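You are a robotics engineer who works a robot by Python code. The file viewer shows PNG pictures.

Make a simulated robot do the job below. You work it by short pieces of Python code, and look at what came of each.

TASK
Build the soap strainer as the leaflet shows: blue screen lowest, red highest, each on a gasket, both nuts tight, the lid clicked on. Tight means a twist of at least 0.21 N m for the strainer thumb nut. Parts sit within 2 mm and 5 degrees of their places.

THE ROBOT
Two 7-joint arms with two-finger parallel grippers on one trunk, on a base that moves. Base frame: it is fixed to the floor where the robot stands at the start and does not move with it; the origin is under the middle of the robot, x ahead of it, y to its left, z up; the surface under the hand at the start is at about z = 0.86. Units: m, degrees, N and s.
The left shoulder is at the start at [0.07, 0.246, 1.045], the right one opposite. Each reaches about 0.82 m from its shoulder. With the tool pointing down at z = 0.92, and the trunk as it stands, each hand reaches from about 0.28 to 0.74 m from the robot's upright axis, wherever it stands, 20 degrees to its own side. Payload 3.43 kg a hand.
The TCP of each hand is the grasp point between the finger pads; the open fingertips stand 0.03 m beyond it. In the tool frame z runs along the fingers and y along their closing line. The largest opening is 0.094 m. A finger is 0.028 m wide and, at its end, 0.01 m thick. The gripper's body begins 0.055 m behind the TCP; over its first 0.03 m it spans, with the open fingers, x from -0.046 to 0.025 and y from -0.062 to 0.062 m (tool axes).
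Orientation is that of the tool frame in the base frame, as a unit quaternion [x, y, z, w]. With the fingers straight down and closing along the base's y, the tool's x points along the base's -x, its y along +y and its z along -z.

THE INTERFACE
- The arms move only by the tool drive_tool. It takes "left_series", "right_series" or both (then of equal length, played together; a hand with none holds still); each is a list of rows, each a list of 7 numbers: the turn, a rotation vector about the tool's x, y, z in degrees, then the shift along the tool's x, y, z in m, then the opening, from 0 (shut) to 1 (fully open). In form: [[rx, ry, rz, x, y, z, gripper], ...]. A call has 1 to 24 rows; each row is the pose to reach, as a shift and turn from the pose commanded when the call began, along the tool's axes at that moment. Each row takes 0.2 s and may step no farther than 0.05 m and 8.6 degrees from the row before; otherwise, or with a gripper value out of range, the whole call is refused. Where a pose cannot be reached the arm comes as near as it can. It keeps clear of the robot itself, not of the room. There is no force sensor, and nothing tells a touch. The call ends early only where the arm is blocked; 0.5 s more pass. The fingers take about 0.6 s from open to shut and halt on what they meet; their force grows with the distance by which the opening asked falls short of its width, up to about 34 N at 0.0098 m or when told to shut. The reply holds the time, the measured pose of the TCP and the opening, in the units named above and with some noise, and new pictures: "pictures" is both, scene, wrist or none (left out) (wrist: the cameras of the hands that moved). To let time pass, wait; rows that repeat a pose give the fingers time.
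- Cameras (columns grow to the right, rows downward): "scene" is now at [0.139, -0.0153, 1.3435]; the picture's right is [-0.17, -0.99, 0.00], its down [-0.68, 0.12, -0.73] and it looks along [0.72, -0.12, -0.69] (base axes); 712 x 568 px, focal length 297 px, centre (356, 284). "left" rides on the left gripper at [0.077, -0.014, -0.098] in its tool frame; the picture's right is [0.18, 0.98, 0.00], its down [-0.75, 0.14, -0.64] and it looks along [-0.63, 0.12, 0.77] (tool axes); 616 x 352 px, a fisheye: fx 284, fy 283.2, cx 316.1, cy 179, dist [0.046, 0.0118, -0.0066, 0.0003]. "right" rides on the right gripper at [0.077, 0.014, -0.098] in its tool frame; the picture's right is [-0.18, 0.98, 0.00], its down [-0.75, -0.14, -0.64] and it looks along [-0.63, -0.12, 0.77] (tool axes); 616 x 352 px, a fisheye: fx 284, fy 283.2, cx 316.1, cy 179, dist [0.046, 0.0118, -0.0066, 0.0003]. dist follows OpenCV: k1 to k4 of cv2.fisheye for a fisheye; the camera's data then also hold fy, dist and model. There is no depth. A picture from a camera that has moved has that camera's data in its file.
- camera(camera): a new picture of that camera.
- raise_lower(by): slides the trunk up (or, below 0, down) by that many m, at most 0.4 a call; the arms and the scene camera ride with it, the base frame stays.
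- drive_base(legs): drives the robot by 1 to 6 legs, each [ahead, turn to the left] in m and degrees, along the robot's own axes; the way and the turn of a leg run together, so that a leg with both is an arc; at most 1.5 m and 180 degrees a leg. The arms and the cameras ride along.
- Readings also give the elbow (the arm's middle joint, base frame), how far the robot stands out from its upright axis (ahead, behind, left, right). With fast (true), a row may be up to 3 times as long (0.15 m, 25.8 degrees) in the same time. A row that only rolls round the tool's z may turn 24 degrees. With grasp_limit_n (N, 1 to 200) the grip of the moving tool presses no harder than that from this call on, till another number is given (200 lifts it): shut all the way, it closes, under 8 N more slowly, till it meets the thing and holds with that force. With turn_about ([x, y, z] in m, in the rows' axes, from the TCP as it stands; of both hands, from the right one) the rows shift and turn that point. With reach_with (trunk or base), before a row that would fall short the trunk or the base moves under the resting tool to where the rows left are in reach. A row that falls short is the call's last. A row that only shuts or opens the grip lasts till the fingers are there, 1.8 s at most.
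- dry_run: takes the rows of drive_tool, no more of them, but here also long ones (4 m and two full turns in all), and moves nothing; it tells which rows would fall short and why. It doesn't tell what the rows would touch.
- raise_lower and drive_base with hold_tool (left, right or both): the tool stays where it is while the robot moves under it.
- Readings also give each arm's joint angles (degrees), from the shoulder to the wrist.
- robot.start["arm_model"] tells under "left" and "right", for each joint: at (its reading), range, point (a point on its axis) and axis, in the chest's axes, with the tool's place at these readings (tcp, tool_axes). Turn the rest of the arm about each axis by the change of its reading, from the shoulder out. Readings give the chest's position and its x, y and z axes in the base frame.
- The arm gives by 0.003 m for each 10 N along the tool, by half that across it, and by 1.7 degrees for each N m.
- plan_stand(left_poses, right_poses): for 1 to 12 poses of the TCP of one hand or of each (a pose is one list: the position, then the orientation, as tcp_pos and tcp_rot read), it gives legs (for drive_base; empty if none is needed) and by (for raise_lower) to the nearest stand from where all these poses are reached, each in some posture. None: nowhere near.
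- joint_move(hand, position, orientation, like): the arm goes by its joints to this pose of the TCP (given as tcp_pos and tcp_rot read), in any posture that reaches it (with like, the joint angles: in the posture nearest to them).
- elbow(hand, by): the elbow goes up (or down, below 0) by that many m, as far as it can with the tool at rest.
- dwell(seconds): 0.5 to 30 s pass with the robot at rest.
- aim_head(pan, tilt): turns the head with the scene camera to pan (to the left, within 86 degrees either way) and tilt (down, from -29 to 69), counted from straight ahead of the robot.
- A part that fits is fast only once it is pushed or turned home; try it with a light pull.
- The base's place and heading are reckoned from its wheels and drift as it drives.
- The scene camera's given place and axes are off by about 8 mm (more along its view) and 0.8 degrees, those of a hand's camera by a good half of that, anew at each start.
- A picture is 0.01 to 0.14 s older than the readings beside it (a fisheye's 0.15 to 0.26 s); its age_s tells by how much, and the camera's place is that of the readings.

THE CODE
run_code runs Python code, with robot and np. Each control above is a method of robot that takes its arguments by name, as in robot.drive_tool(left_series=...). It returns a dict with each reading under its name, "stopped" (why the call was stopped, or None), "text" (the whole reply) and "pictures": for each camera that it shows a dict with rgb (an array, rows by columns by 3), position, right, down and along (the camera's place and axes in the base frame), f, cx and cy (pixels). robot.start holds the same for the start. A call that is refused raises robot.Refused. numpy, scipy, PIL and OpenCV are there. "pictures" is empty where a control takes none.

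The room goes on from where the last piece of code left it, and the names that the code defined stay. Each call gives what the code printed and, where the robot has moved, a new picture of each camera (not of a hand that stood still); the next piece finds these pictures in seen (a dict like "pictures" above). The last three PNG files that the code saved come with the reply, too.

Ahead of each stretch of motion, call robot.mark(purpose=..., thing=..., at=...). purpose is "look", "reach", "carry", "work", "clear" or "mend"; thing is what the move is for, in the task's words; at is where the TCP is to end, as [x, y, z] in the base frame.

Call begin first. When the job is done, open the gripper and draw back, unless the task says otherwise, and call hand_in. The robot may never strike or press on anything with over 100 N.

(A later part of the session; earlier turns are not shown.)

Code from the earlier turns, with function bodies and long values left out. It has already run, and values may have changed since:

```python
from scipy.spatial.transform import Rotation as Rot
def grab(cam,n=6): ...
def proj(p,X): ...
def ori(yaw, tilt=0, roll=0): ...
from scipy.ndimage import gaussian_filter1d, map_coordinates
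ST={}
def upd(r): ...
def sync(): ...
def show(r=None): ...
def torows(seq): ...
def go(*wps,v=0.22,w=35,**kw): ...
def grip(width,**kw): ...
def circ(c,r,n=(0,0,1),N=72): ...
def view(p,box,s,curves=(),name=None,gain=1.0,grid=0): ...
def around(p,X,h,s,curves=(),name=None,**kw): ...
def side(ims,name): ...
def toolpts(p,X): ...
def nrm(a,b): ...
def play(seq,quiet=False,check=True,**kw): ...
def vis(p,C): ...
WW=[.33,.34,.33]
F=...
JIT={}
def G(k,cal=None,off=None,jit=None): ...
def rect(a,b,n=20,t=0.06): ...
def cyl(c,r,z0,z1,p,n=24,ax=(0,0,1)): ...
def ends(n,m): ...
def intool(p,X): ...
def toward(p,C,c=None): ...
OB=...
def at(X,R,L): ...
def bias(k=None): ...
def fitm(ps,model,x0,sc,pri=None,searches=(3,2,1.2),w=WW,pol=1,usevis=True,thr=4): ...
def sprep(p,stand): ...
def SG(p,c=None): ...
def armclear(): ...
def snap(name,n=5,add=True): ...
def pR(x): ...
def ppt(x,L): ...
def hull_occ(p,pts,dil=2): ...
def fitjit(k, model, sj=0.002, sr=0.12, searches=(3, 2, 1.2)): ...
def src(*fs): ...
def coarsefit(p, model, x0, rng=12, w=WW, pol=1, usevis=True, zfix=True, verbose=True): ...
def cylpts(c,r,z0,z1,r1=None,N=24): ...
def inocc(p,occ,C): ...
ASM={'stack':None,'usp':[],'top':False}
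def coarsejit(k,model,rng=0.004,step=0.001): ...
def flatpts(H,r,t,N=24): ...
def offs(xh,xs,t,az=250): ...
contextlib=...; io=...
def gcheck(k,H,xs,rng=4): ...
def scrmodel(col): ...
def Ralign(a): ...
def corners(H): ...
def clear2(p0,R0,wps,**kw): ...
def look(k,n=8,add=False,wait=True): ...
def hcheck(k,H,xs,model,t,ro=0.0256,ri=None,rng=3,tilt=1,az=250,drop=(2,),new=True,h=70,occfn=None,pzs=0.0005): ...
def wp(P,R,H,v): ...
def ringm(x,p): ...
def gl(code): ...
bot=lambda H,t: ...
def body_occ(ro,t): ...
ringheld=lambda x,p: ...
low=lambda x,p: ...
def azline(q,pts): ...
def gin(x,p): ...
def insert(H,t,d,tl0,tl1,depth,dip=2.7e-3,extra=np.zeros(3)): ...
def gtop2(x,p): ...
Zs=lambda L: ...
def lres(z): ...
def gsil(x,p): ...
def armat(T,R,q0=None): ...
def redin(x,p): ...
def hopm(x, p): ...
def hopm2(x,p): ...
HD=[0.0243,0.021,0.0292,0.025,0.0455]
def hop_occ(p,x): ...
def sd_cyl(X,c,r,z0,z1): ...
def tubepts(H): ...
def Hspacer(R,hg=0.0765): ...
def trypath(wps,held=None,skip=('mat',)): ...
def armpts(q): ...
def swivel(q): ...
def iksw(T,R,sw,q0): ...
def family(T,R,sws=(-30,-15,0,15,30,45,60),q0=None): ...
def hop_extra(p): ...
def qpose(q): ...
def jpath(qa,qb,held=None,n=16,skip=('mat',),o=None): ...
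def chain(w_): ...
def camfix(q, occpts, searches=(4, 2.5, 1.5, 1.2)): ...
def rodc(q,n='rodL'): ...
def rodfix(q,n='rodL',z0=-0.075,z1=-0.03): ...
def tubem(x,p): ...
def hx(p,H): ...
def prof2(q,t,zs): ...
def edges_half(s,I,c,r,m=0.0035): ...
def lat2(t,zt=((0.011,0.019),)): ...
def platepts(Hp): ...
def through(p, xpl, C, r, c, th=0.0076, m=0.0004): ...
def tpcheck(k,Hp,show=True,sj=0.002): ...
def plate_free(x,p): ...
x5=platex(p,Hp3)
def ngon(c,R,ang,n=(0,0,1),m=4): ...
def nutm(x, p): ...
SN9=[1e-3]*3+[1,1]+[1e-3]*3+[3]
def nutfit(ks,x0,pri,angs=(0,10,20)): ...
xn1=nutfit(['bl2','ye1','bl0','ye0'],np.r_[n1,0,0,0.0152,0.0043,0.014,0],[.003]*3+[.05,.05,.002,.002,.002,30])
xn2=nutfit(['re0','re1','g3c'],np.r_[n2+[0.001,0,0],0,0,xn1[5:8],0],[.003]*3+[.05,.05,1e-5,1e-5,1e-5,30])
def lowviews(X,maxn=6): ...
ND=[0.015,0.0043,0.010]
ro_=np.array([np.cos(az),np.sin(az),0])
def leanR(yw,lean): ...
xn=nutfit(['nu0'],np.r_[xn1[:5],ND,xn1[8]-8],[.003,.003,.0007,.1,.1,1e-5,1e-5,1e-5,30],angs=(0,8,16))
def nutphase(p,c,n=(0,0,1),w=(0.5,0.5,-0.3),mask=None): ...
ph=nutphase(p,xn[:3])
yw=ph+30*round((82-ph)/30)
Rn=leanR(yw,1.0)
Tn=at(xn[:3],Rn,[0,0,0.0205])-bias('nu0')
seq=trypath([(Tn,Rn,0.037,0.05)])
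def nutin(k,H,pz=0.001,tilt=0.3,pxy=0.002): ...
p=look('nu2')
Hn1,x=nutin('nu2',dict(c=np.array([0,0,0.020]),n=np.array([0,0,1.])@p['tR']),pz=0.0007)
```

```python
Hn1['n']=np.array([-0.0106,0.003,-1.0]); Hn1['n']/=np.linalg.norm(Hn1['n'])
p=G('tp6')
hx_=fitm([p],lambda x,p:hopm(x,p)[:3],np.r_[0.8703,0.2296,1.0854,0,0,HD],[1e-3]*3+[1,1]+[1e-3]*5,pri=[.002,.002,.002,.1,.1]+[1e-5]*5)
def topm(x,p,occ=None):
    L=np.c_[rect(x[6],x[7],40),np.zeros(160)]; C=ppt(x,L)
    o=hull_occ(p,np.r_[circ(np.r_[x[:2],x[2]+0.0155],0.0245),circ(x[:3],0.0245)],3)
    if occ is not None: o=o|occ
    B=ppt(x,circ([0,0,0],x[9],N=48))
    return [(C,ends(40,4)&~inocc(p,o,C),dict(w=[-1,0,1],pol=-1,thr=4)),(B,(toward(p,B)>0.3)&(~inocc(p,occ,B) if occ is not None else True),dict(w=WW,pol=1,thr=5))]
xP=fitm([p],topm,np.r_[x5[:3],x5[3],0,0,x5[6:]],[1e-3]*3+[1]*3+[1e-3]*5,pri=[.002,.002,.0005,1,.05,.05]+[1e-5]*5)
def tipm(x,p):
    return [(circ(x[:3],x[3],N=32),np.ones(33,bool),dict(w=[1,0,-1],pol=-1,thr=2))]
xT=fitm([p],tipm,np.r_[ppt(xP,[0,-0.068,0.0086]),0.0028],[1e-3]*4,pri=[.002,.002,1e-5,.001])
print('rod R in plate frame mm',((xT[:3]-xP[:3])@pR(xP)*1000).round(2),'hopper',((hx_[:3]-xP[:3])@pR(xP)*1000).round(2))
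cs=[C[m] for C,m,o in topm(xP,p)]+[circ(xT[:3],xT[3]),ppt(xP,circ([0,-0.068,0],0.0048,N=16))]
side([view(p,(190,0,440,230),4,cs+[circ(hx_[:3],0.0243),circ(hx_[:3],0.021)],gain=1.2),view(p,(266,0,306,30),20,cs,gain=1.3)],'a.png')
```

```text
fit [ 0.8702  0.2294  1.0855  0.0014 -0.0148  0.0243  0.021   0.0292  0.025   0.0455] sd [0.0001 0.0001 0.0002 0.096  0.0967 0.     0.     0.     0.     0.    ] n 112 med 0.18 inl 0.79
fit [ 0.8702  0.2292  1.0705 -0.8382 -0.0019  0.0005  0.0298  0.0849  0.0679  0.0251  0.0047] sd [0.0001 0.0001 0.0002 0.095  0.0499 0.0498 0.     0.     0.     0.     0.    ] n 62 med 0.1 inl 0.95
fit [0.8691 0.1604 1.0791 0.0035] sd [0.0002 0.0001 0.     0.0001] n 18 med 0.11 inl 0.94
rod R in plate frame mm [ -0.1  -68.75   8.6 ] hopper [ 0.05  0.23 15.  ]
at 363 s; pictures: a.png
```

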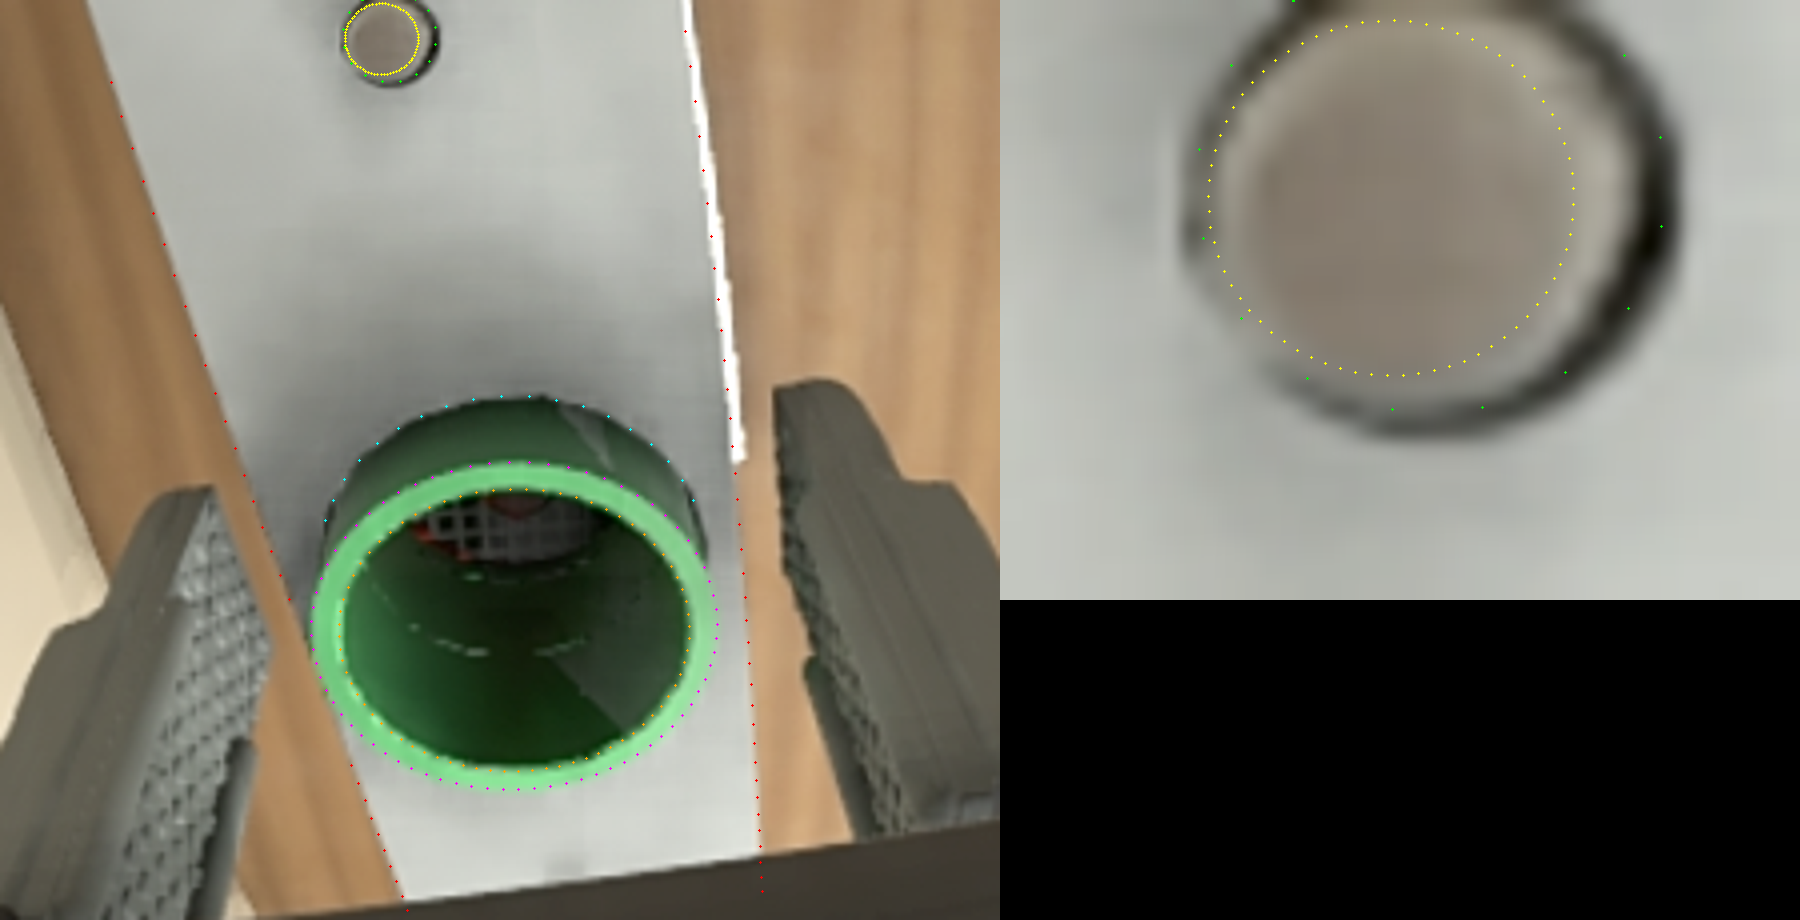

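```python
xP[2]-=0.0016; HOP=hx_.copy(); HOP[2]-=0.0016; HOP[3:5]=0
RT={'R':np.r_[ppt(xP,[-0.0003,-0.0687,0])[:2],1.0771],'L':np.r_[ppt(xP,[0.0,0.0674,0])[:2],1.0771]}; print(RT,xP[:4],HOP[:3])
def nutpts(H): return np.r_[flatpts(H,0.015,0.010),flatpts(dict(c=bot(H,0.010),n=H['n']),0.009,0.0044)]
HELD=nutpts(Hn1)
R1=ori(140,0)
Th=RT['R']+[0,0,0.007]-np.array([1.0,-2.0,1.6])*1e-3-R1@bot(Hn1,0.0144)
c0=ST['cp'].copy()
wps=[(c0+[0,0,0.02]+ro_*0.003,leanR(85,4),None,0.08),(c0+[0,0,0.06]+ro_*0.04,leanR(85,4),None,0.15),((0.72,-0.08,1.05),ori(92,0),None),((0.83,0.07,1.128),ori(125,0),None),(Th+[-0.003,-0.012,0.012],R1,None,0.18),(Th,R1,None,0.06)]
seq=trypath(wps,HELD); print(Th)
print(chain([(a,b) for a,b,_ in seq[::2]]+[(Th,R1),(Th-[0,0,0.012],R1)]+[(Th-[0,0,0.012],ori(y_,0)) for y_ in (90,40,-10,-60,-100,-125)]))
```

```text
{'R': array([0.8689, 0.1605, 1.0771]), 'L': array([0.8712, 0.2966, 1.0771])} [ 0.8702  0.2292  1.0689 -0.8382] [0.8702 0.2294 1.0839]
rows 17 clearances mm [(10, 'rodR', 'held', 16), (14, 'top', 'held', 16), (15, 'neck', 'fingers', 16), (17, 'rodR', 'fingers', 16), (18, 'top', 'fingers', 16), (22, 'uspR', 'held', 16), (27, 'uspR', 'fingers', 16), (28, 'neck', 'held', 16), (29, 'stack', 'fingers', 16)]
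every row is in reach
[0.8676 0.1623 1.1167]
every row is in reach
at 363 s; pictures: scene
```

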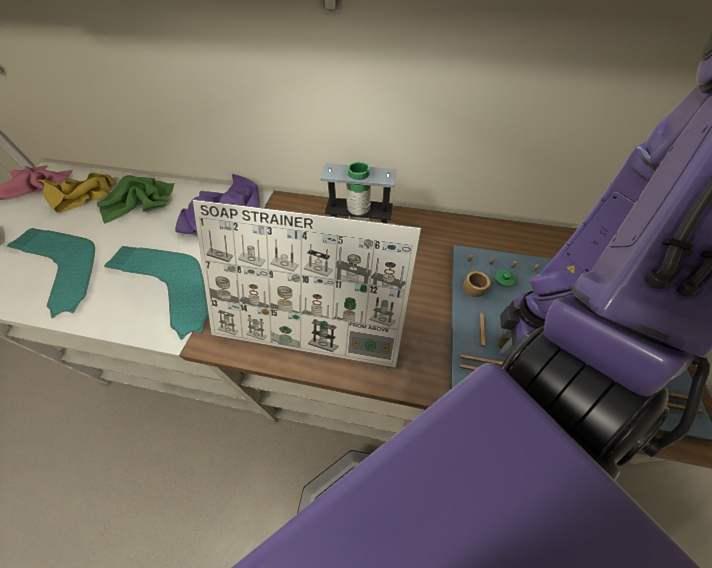

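```python
robot.mark(purpose='carry',thing='thumb nut',at=list(Th-[0,0,0.012]))
play(seq); armclear()
p=look('nu3',n=16)
def toploc(k,held=None,extra=None,show=True,sj=0.002):
    def model(p):
        occ=hull_occ(p,toolpts(p,held),4) if held is not None else np.zeros((352,616),bool)
        fr=lambda C:vis(p,C)&~inocc(p,occ,C)&(((C-p['position'])@p['along'])>0.01)
        x=xP; L=np.c_[rect(x[6],x[7],40),np.zeros(160)]; cam=(p['position']-x[:3])@pR(x)
        for a,h in((0,x[6]),(1,x[7])):
            for s in(-1,1):
                if cam[a]*s>h: L[np.abs(L[:,a]-s*h)<1e-5,2]=-0.0076
        C=ppt(x,L); o=hull_occ(p,np.r_[circ(HOP[:3]+[0,0,ST.get('lidh',0)],0.0255),circ(x[:3],0.0245)],3)
        for n in ASM.get('nuts',[]): o|=hull_occ(p,cylpts(RT[n],0.0155,1.069,1.086),3)
        out=[(C,ends(40,4)&~inocc(p,o,C)&fr(C),dict(w=[-1,0,1],pol=-1,thr=4))]
        if not ST.get('lidh'): out+=[(C,m&fr(C),o_) for C,m,o_ in hopm(np.r_[HOP[:3],0,0,HD],p)[:3]]
        return out+(extra(p) if extra else [])
    coarsejit(k,model,rng=0.003); fitjit(k,model,sj=sj,searches=(2.5,1.5,1.2),sr=0.12); p=G(k); print('true-cmd',(bias(k)*1000).round(1))
    return p,[C[m] for C,m,o in model(p) if m.sum()>1]
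p,cs=toploc('nu3',HELD)
Hn2,x=nutin('nu3',Hn1,pz=0.0003,pxy=0.0005)
d=x[:3]-nrm(x[3],x[4])*0.0144-RT['R']; print('nut bottom - tip',(d*1000).round(2))
view(p,(150,0,500,250),4.5,cs+[C[m] for C,m,o in nutm(x,p) if m.sum()>1]+[circ(RT[n],0.003,N=16) for n in 'RL'],'a.png',gain=1.0)
```

```text
t 367.1 stopped None tcp [0.8679 0.1581 1.1197] err mm [ 0.3 -4.2  3. ] deg [ 0.22 -0.08 -0.5 ] open 0.0287 q [137.3, 3.7, -30.0, 71.7, 42.4, -82.2, -105.1] elbow [0.5515, 0.087, 1.399] chest z 1.2054
forearm axis to leaflet mm 238 to lamp 80 q6 -82.2
nu3 tcp [0.8674 0.1585 1.1199] vs cmd mm [-0.3 -3.9  3.2] [ 0.3  -0.13 -0.58]
coarse jit mm [ 1. -3.  2.]
jit [ 0.0005 -0.0031  0.0006  0.0262 -0.0385  0.0774] sd [0.0002 0.0002 0.0004 0.1181 0.1172 0.0873] [(49, 0.23), (3, 0.99), (6, 0.15), (12, 0.44)]
true-cmd [ 0.2 -6.9  3.7]
fit [   0.8677    0.1559    1.1006   -0.7336   -0.0533    0.0148    0.0043    0.01   -130.2455] sd [0.0001 0.0002 0.0003 0.2909 0.2857 0.     0.     0.     2.6296] n 42 med 0.23 inl 0.76
nut in tool {'c': array([-0.0004, -0.0002,  0.0199]), 'n': array([-0.0105,  0.0034, -0.9999])}
nut bottom - tip [-0.94 -4.59  9.13]
at 368 s; pictures: scene, right, a.png
```

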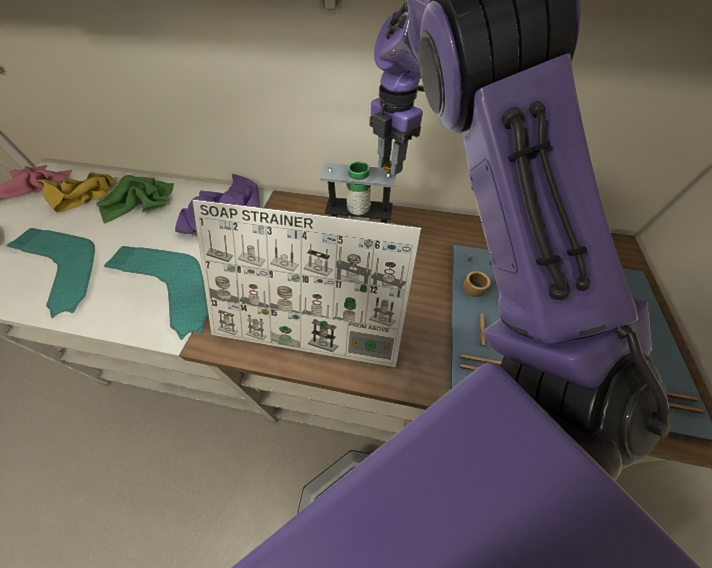

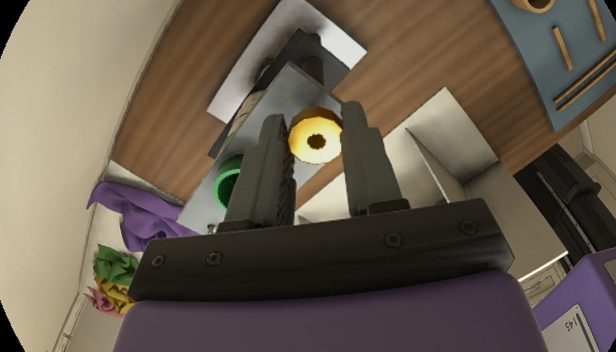

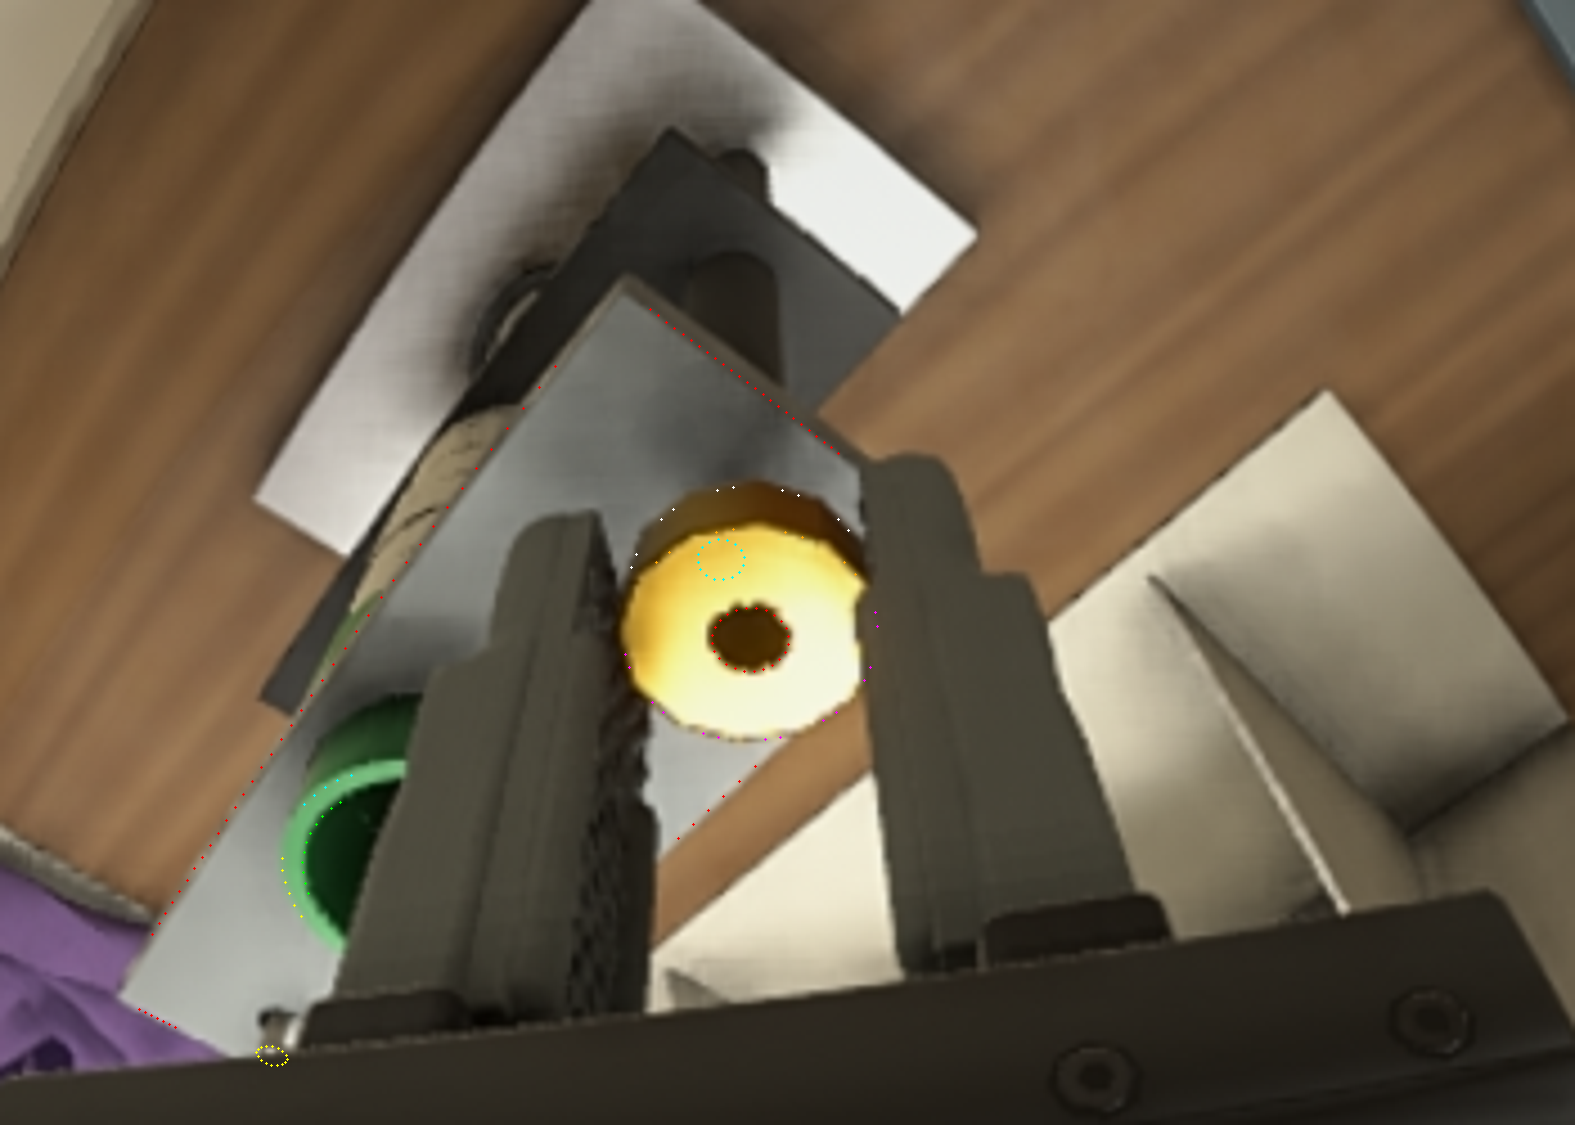

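```python
def toploc(k,held=None,extra=None,show=True,sj=0.002):
    def model(p):
        occ=hull_occ(p,toolpts(p,held),4) if held is not None else np.zeros((352,616),bool)
        fr=lambda C:vis(p,C)&~inocc(p,occ,C)&(((C-p['position'])@p['along'])>0.01)
        x=xP; L=np.c_[rect(x[6],x[7],40),np.zeros(160)]
        C=ppt(x,L); o=hull_occ(p,np.r_[circ(HOP[:3]+[0,0,ST.get('lidh',0)],0.0255),circ(x[:3],0.0245)],3)
        for n in ASM.get('nuts',[]): o|=hull_occ(p,cylpts(RT[n],0.0155,1.069,1.086),3)
        out=[(C,ends(40,4)&~inocc(p,o,C)&fr(C),dict(w=[-0.4,0.2,1],pol=-1,thr=5))]
        if not ST.get('lidh'): out+=[(C,m&fr(C),o_) for C,m,o_ in hopm(np.r_[HOP[:3],0,0,HD],p)[:3]]
        return out+(extra(p) if extra else [])
    JIT.pop(k,None)
    coarsejit(k,model,rng=0.003); fitjit(k,model,sj=sj,searches=(2.5,1.5,1.2),sr=0.12); p=G(k); print('true-cmd',(bias(k)*1000).round(1))
    return p,[C[m] for C,m,o in model(p) if m.sum()>1]
p,cs=toploc('nu3',HELD)
Hn2,x=nutin('nu3',Hn1,pz=0.0003,pxy=0.0005)
d=x[:3]-nrm(x[3],x[4])*0.0144-RT['R']; print('nut bottom - tip',(d*1000).round(2))
view(p,(150,0,400,250),5,cs+[C[m] for C,m,o in nutm(x,p) if m.sum()>1]+[circ(RT[n],0.003,N=16) for n in 'RL']+[cyl(np.r_[RT['R'][:2],0],0.009,0.975,1.05,p,20)],'a.png',gain=1.0)
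S=SG(sprep(grab('scene',30),ST['stand']))
side([around(S,RT['R']+[0,0,0.005],20,24,[circ(RT['R'],0.003,N=16),ngon(x[:3],0.0148,x[8])],gain=1.3)],'b.png')
```

```text
coarse jit mm [ 0.  0. -2.]
jit [-0.     -0.0005 -0.0011 -0.0414 -0.0211  0.0517] sd [0.0002 0.0001 0.0004 0.1038 0.1147 0.0863] [(57, 0.18), (5, 0.34), (6, 0.32), (11, 0.33)]
true-cmd [-0.3 -4.4  2. ]
fit [   0.8672    0.1584    1.0989   -0.7162    0.0145    0.0148    0.0043    0.01   -130.2711] sd [0.0001 0.0001 0.0003 0.2909 0.2857 0.     0.     0.     2.6296] n 42 med 0.23 inl 0.76
nut in tool {'c': array([-0.0004, -0.0002,  0.0199]), 'n': array([-0.0105,  0.0034, -0.9999])}
nut bottom - tip [-1.49 -2.05  7.42]
at 368 s; pictures: a.png, b.png
```

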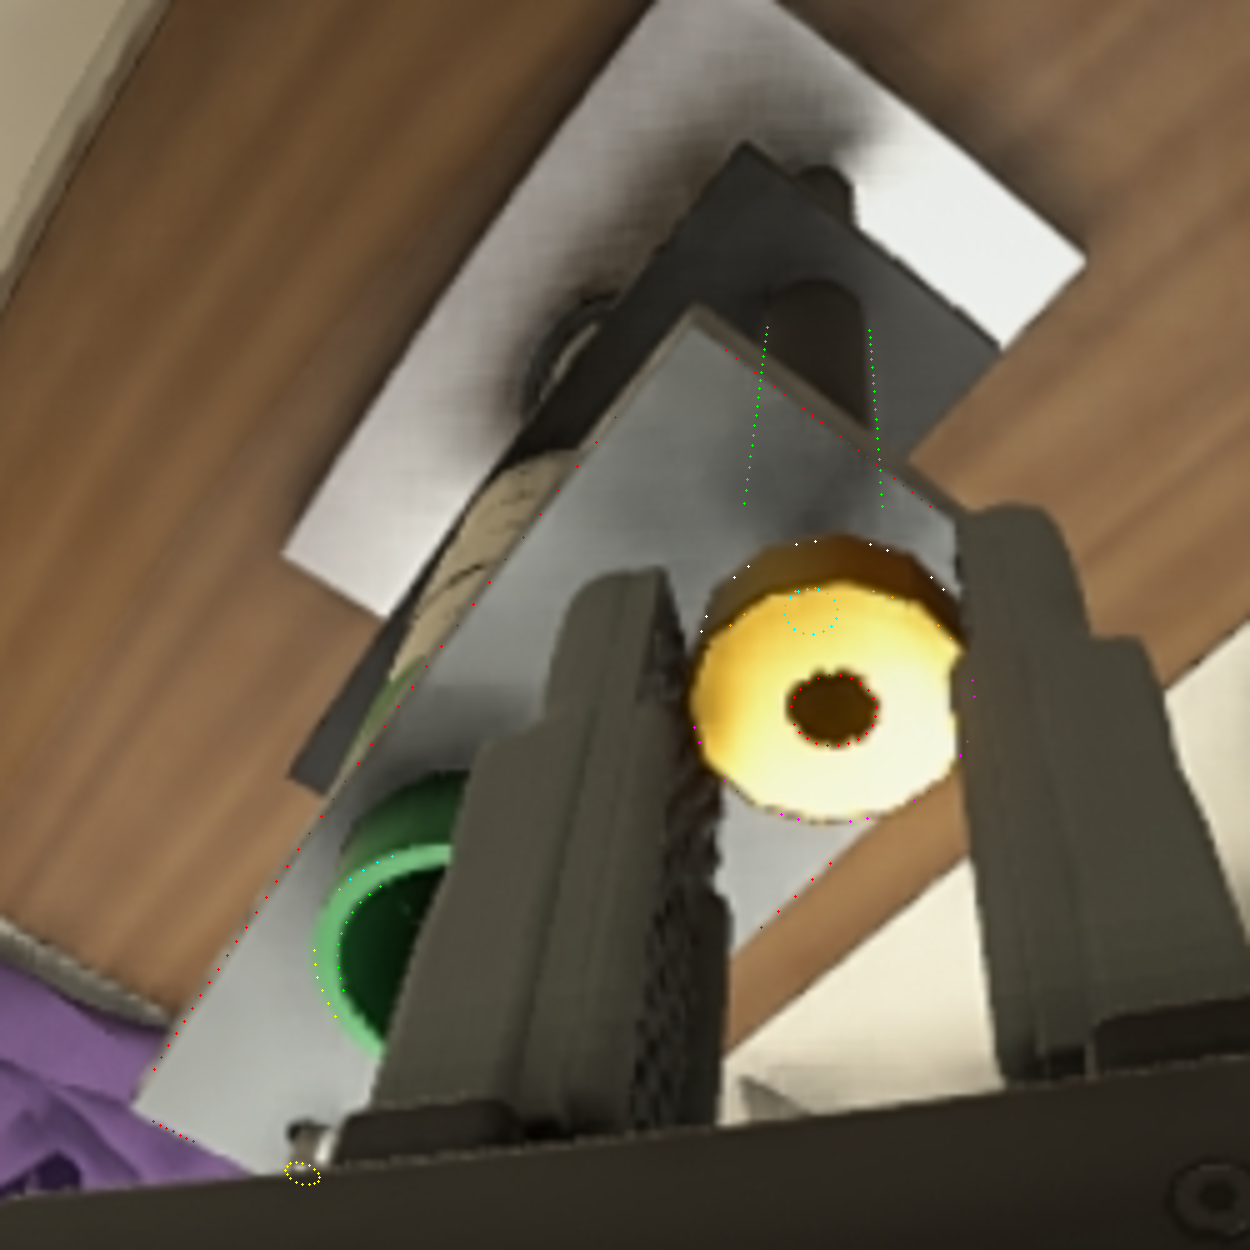

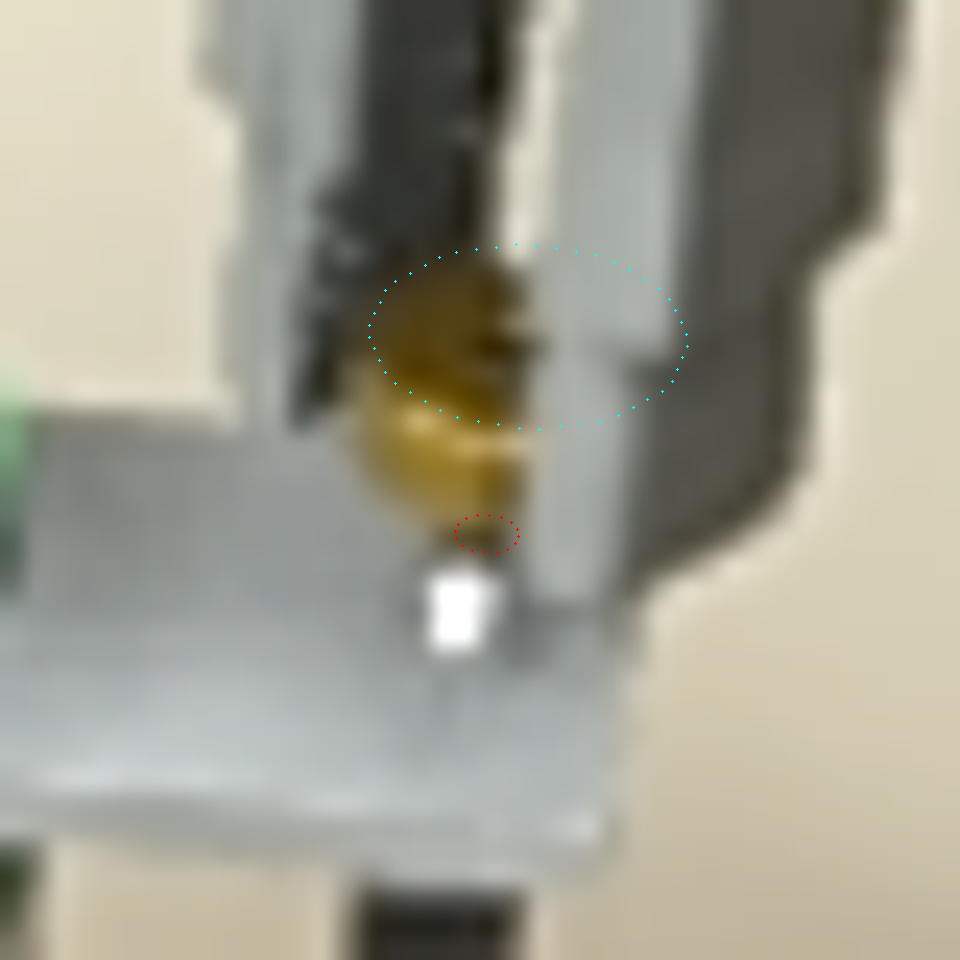

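```python
def nutcheck(k,H,n,pic=True):
    look(k,n=16)
    with contextlib.redirect_stdout(io.StringIO()):
        p,cs=toploc(k,HELD); H2,x=nutin(k,H,pz=0.0004,pxy=0.0005)
    d=x[:3]-nrm(x[3],x[4])*0.0144-RT[n]; print('bias',(bias(k)*1000).round(1),'jit',JIT[k].round(4),'in tool',H2['c'],'nut bottom - tip',(d*1000).round(2))
    if pic: view(p,(170,20,440,240),4.5,cs+[C[m] for C,m,o in nutm(x,p) if m.sum()>1],'a.png',gain=1.0)
    return H2,d
c1=ST['cp'].copy()
go((c1+[0.0014,0.0018,-0.004],None,None,0.02),(c1+[0.0014,0.0018,-0.0104],None,None,0.015))
Hn3,d=nutcheck('nu4',Hn2,'R')
```

```text
t 368.9 stopped None tcp [0.8685 0.161  1.1105] err mm [-0.5 -3.1  4.2] deg [ 0.22 -0.08 -0.5 ] open 0.0287 q [136.1, 3.9, -29.6, 71.3, 42.1, -81.1, -105.3] elbow [0.5538, 0.0887, 1.3949] chest z 1.2055
nu4 tcp [0.8685 0.1608 1.1099] vs cmd mm [-0.5 -3.3  3.6] [ 0.12  0.02 -0.52]
bias [ 0.2 -1.3  3.3] jit [ 0.0007  0.002  -0.0003  0.0049  0.0021  0.0424] in tool [-0.0001 -0.0001  0.0197] nut bottom - tip [ 0.5   2.57 -1.56]
at 369 s; pictures: scene, right, a.png
```

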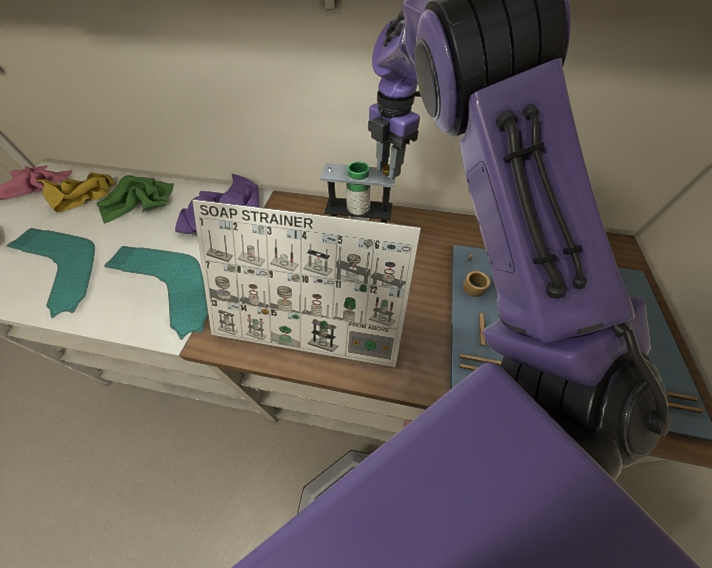

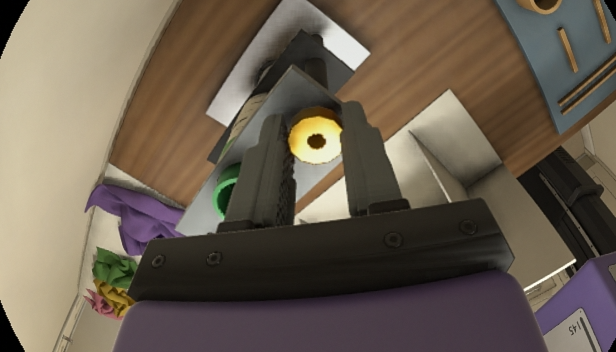

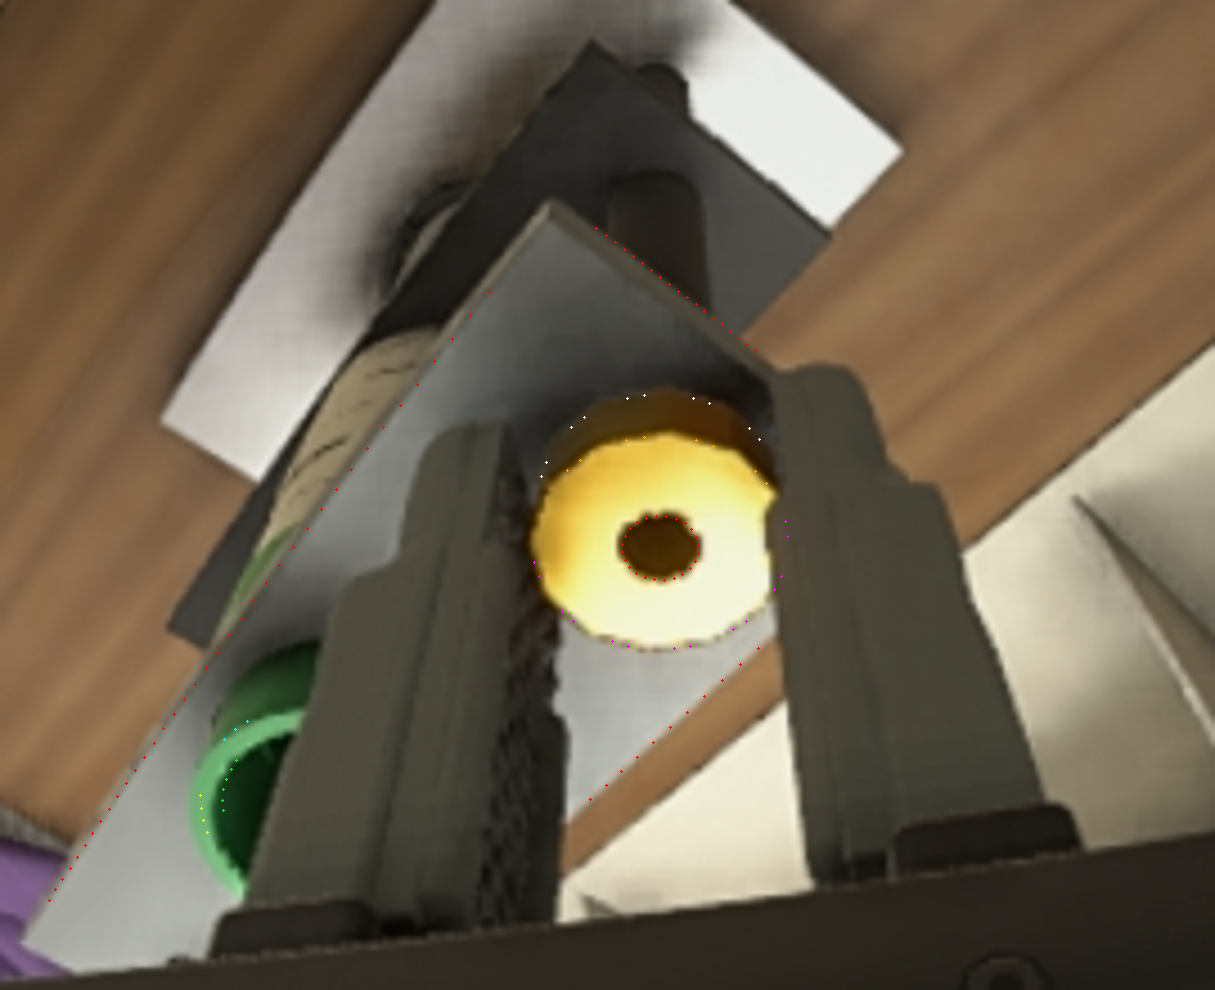

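```python
def topmodel(held=None,extra=None):
    def model(p):
        occ=hull_occ(p,toolpts(p,held),4) if held is not None else np.zeros((352,616),bool)
        fr=lambda C:vis(p,C)&~inocc(p,occ,C)&(((C-p['position'])@p['along'])>0.01)
        x=xP; L=np.c_[rect(x[6],x[7],40),np.zeros(160)]; cam=(p['position']-x[:3])@pR(x); near=np.zeros(160,bool); thin=np.zeros(160,bool)
        for a,h in((0,x[6]),(1,x[7])):
            for s in(-1,1):
                if cam[a]*s>h: m=np.abs(L[:,a]-s*h)<1e-5; near|=m
        C=ppt(x,L); B=ppt(x,L-[0,0,0.0076]); o=hull_occ(p,np.r_[circ(HOP[:3]+[0,0,ST.get('lidh',0)],0.0255),circ(x[:3],0.0245)],3)
        for n in ASM.get('nuts',[]): o|=hull_occ(p,cylpts(RT[n],0.0155,1.069,1.086),3)
        for n in 'RL': o|=hull_occ(p,cylpts(RT[n],0.004,1.069,1.078),2)
        k=ends(40,4)&~inocc(p,o,C)&fr(C)
        out=[(C,k&~near,dict(w=[-0.4,0.2,1],pol=-1,thr=5)),(C,k&near,dict(w=[-1.5,0,2],pol=-1,thr=3))]
        if not ST.get('lidh'): out+=[(C,m&fr(C),dict(o_,wt=1.5)) for C,m,o_ in hopm(np.r_[HOP[:3],0,0,HD],p)[:3]]
        return out+(extra(p) if extra else [])
    return model
def toploc(k,held=None,extra=None,sj=0.0012,j0=(0,-0.0005,-0.001)):
    model=topmodel(held,extra); JIT[k]=np.r_[j0,0,0,0.]
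    coarsejit(k,model,rng=0.0015,step=0.0005); fitjit(k,model,sj=sj,searches=(1.5,1.2,1.0),sr=0.1); p=G(k); print('true-cmd',(bias(k)*1000).round(1))
    return p,[C[m] for C,m,o in model(p) if m.sum()>1]
def nutcheck(k,H,n,pic=True,new=True):
    if new: look(k,n=16)
    p,cs=toploc(k,HELD)
    with contextlib.redirect_stdout(io.StringIO()): H2,x=nutin(k,H,pz=0.0004,pxy=0.0005)
    d=x[:3]-nrm(x[3],x[4])*0.0144-RT[n]; print('in tool',H2['c'],'nut bottom - tip',(d*1000).round(2))
    if pic: view(p,(170,20,440,240),4.5,cs+[C[m] for C,m,o in nutm(x,p) if m.sum()>1],'a.png',gain=1.0)
    return H2,d
nutcheck('nu3',Hn2,'R',new=False); Hn3,d=nutcheck('nu4',Hn2,'R',new=False)
```

```text
coarse jit mm [ 0.  -0.5 -1. ]
jit [-0.0002 -0.0004 -0.0012 -0.0355 -0.0217  0.0855] sd [0.0001 0.0001 0.0003 0.087  0.095  0.0793] [(13, 0.1), (49, 0.21), (5, 0.1), (6, 0.19), (12, 0.21)]
true-cmd [-0.5 -4.3  2. ]
in tool [-0.0004 -0.0001  0.0199] nut bottom - tip [-1.65 -1.98  7.35]
coarse jit mm [ 0.5 -0.5 -0.5]
jit [ 0.0002 -0.0003 -0.001  -0.0099 -0.0388  0.0755] sd [0.0001 0.0001 0.0003 0.0968 0.0942 0.0796] [(10, 0.1), (38, 0.35), (4, 0.25), (5, 0.1), (9, 0.0)]
true-cmd [-0.3 -3.6  2.6]
in tool [-0.0001 -0.0001  0.0197] nut bottom - tip [ 0.    0.21 -2.31]
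at 369 s; pictures: a.png
```

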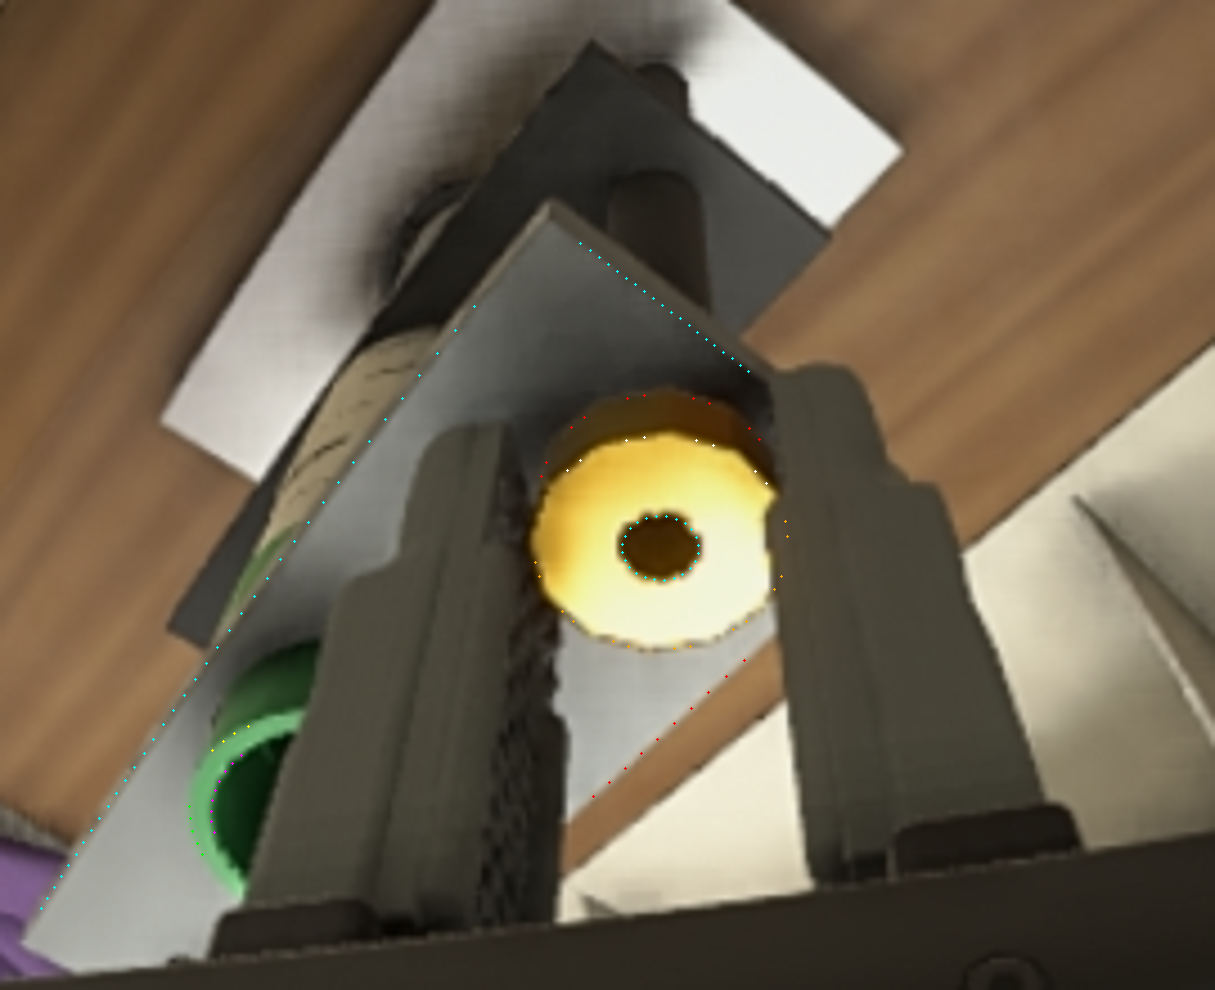

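```python
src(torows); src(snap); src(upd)
def yawof(R): return np.degrees(np.arctan2(-R[0,1],R[1,1]))
def roll(deg,dz=0.0,g=None,step=20,pre=0.0,dxy=(0,0),lead=0):
    # clockwise from above by deg about the tool's z, sinking by dz; eased
    n=max(2,int(np.ceil(abs(deg)/step))+1); s=np.r_[0,np.cumsum(np.r_[0.5,np.ones(n-2),0.5])]; s=(s/s[-1])[1:]
    p0,R0_=ST['cp'].copy(),ST['cR'].copy(); g1=ST['g'] if g is None else g/0.094
    sh=R0_.T@np.r_[dxy,0]
    rows=[[0,0,float(deg*a)]+[float(v) for v in sh*min(1,3*a)+[0,0,pre*min(1,4*a)+dz*a]]+[float(g1)] for a in s]
    r=robot.drive_tool(right_series=rows); upd(r)
    ST['cp']=p0+R0_@np.array(rows[-1][3:6]); ST['cR']=R0_@Rot.from_rotvec([0,0,np.radians(deg)]).as_matrix(); ST['g']=g1
    if r['stopped'] or 'short by' in r['text']: print('STOPPED',r['text']); sync(); raise RuntimeError
    show(); return r
robot.mark(purpose='work',thing='thumb nut',at=list(ST['p']-[0,0,0.006]))
roll(90,dz=0.0005,pre=0.0015,step=15)
Hn4,d=nutcheck('nu5',Hn3,'R')
```

```text
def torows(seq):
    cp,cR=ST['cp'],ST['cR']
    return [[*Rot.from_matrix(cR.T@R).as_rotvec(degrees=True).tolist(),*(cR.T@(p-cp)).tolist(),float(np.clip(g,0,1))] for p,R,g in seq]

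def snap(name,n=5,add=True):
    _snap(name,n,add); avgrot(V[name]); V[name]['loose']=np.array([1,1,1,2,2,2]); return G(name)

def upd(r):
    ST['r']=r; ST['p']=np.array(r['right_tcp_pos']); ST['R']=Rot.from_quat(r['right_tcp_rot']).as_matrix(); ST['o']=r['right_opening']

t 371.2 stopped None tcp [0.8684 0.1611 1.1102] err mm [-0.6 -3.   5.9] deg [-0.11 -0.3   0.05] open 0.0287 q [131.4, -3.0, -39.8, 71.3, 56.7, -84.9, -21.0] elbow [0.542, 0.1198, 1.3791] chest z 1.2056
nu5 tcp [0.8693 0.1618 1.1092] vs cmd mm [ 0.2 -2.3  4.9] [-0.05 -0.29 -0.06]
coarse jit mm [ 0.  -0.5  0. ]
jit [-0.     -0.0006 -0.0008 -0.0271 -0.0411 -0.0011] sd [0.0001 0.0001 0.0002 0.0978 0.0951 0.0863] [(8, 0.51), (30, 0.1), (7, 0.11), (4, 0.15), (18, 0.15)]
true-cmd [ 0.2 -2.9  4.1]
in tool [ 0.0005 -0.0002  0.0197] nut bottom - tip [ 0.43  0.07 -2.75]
at 372 s; pictures: scene, right, a.png
```

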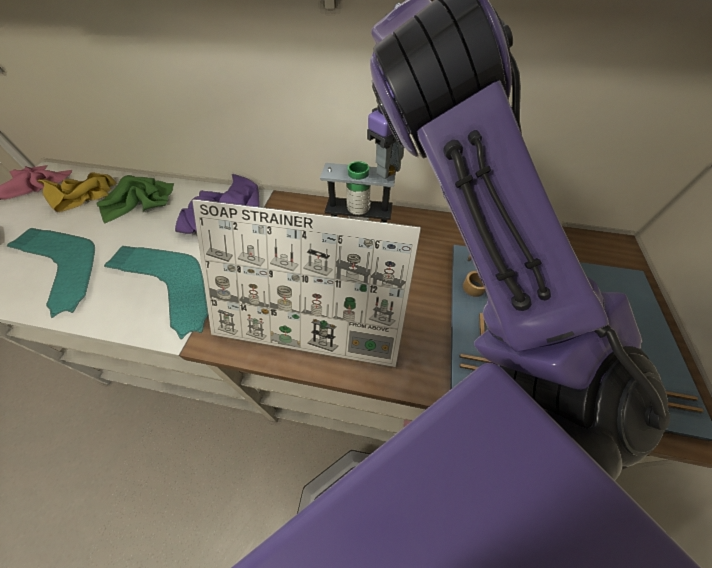

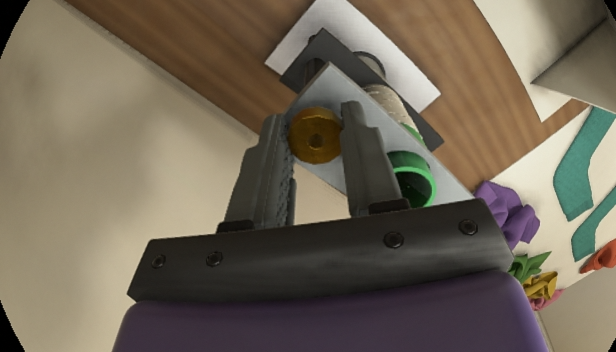

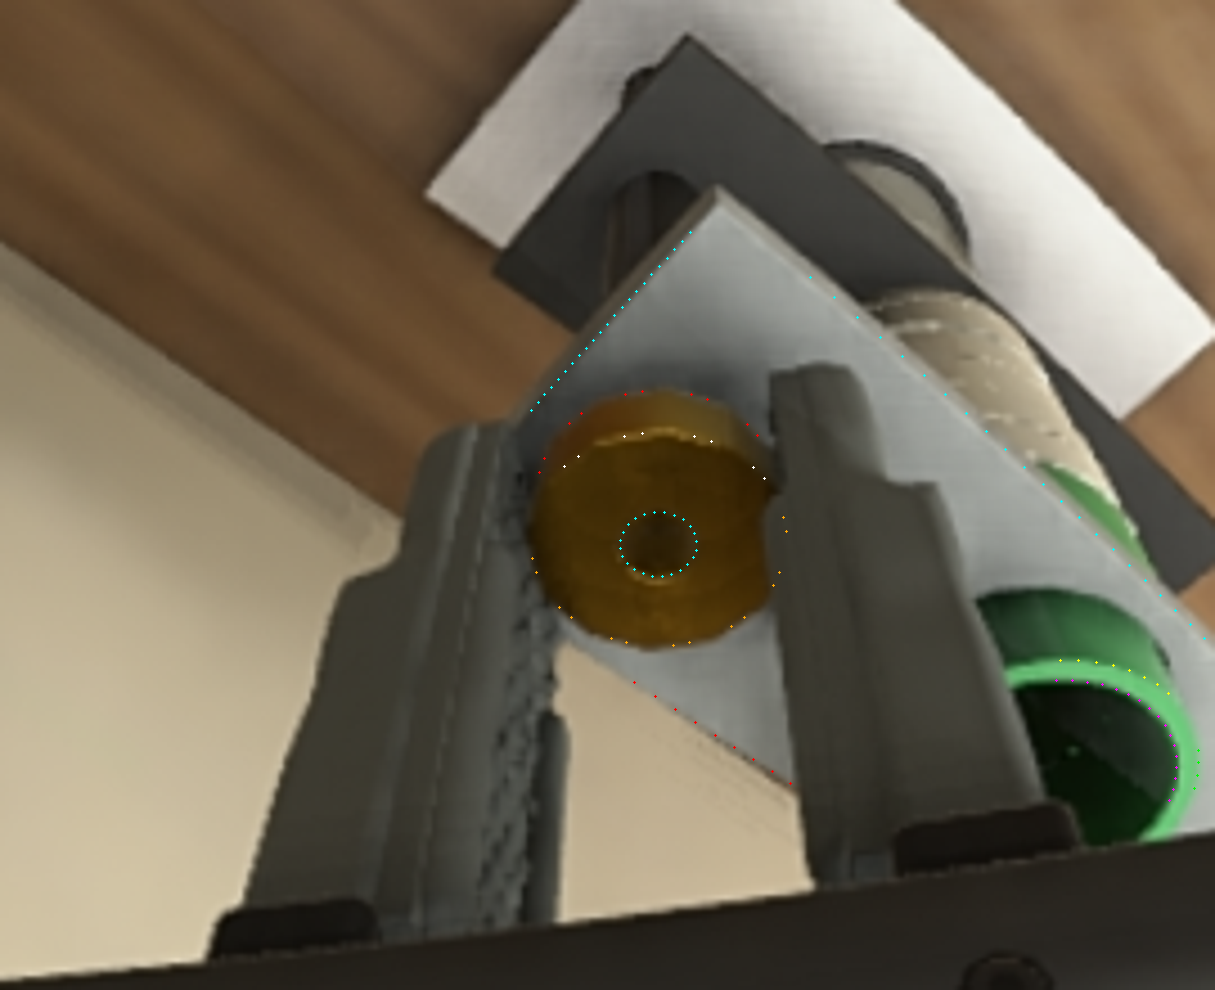

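```python
def rolldry(deg,dz=0.0):
    n=int(np.ceil(abs(deg)/20)); return robot.dry_run(right_series=[[0,0,deg*(i+1)/n,0,0,dz*(i+1)/n,float(ST['g'])] for i in range(n)])['text'][:200]
print(rolldry(178,0.0003))
roll(178,dz=0.0003,step=20)
Hn5,d=nutcheck('nu6',Hn4,'R')
```

```text
every row is in reach
t 374.1 stopped None tcp [0.8703 0.1607 1.1095] err mm [ 1.3 -3.4  5.5] deg [ 0.05 -0.1  -0.05] open 0.0287 q [123.9, -9.7, -53.5, 71.1, 75.3, -92.4, 152.9] elbow [0.5408, 0.1529, 1.3523] chest z 1.2059
nu6 tcp [0.8694 0.161  1.1086] vs cmd mm [ 0.3 -3.2  4.6] [-0.02 -0.03 -0.17]
coarse jit mm [-0.5 -0.5 -1.5]
jit [-0.0009 -0.0007 -0.0018 -0.049  -0.0578  0.0111] sd [0.0001 0.0001 0.0002 0.0878 0.088  0.0783] [(21, 0.05), (1, 1.02), (16, 0.07), (31, 0.11), (61, 0.29)]
true-cmd [-0.6 -3.9  2.8]
in tool [ 0.0001 -0.0003  0.0196] nut bottom - tip [-0.51  0.18 -4.25]
at 375 s; pictures: scene, right, a.png
```

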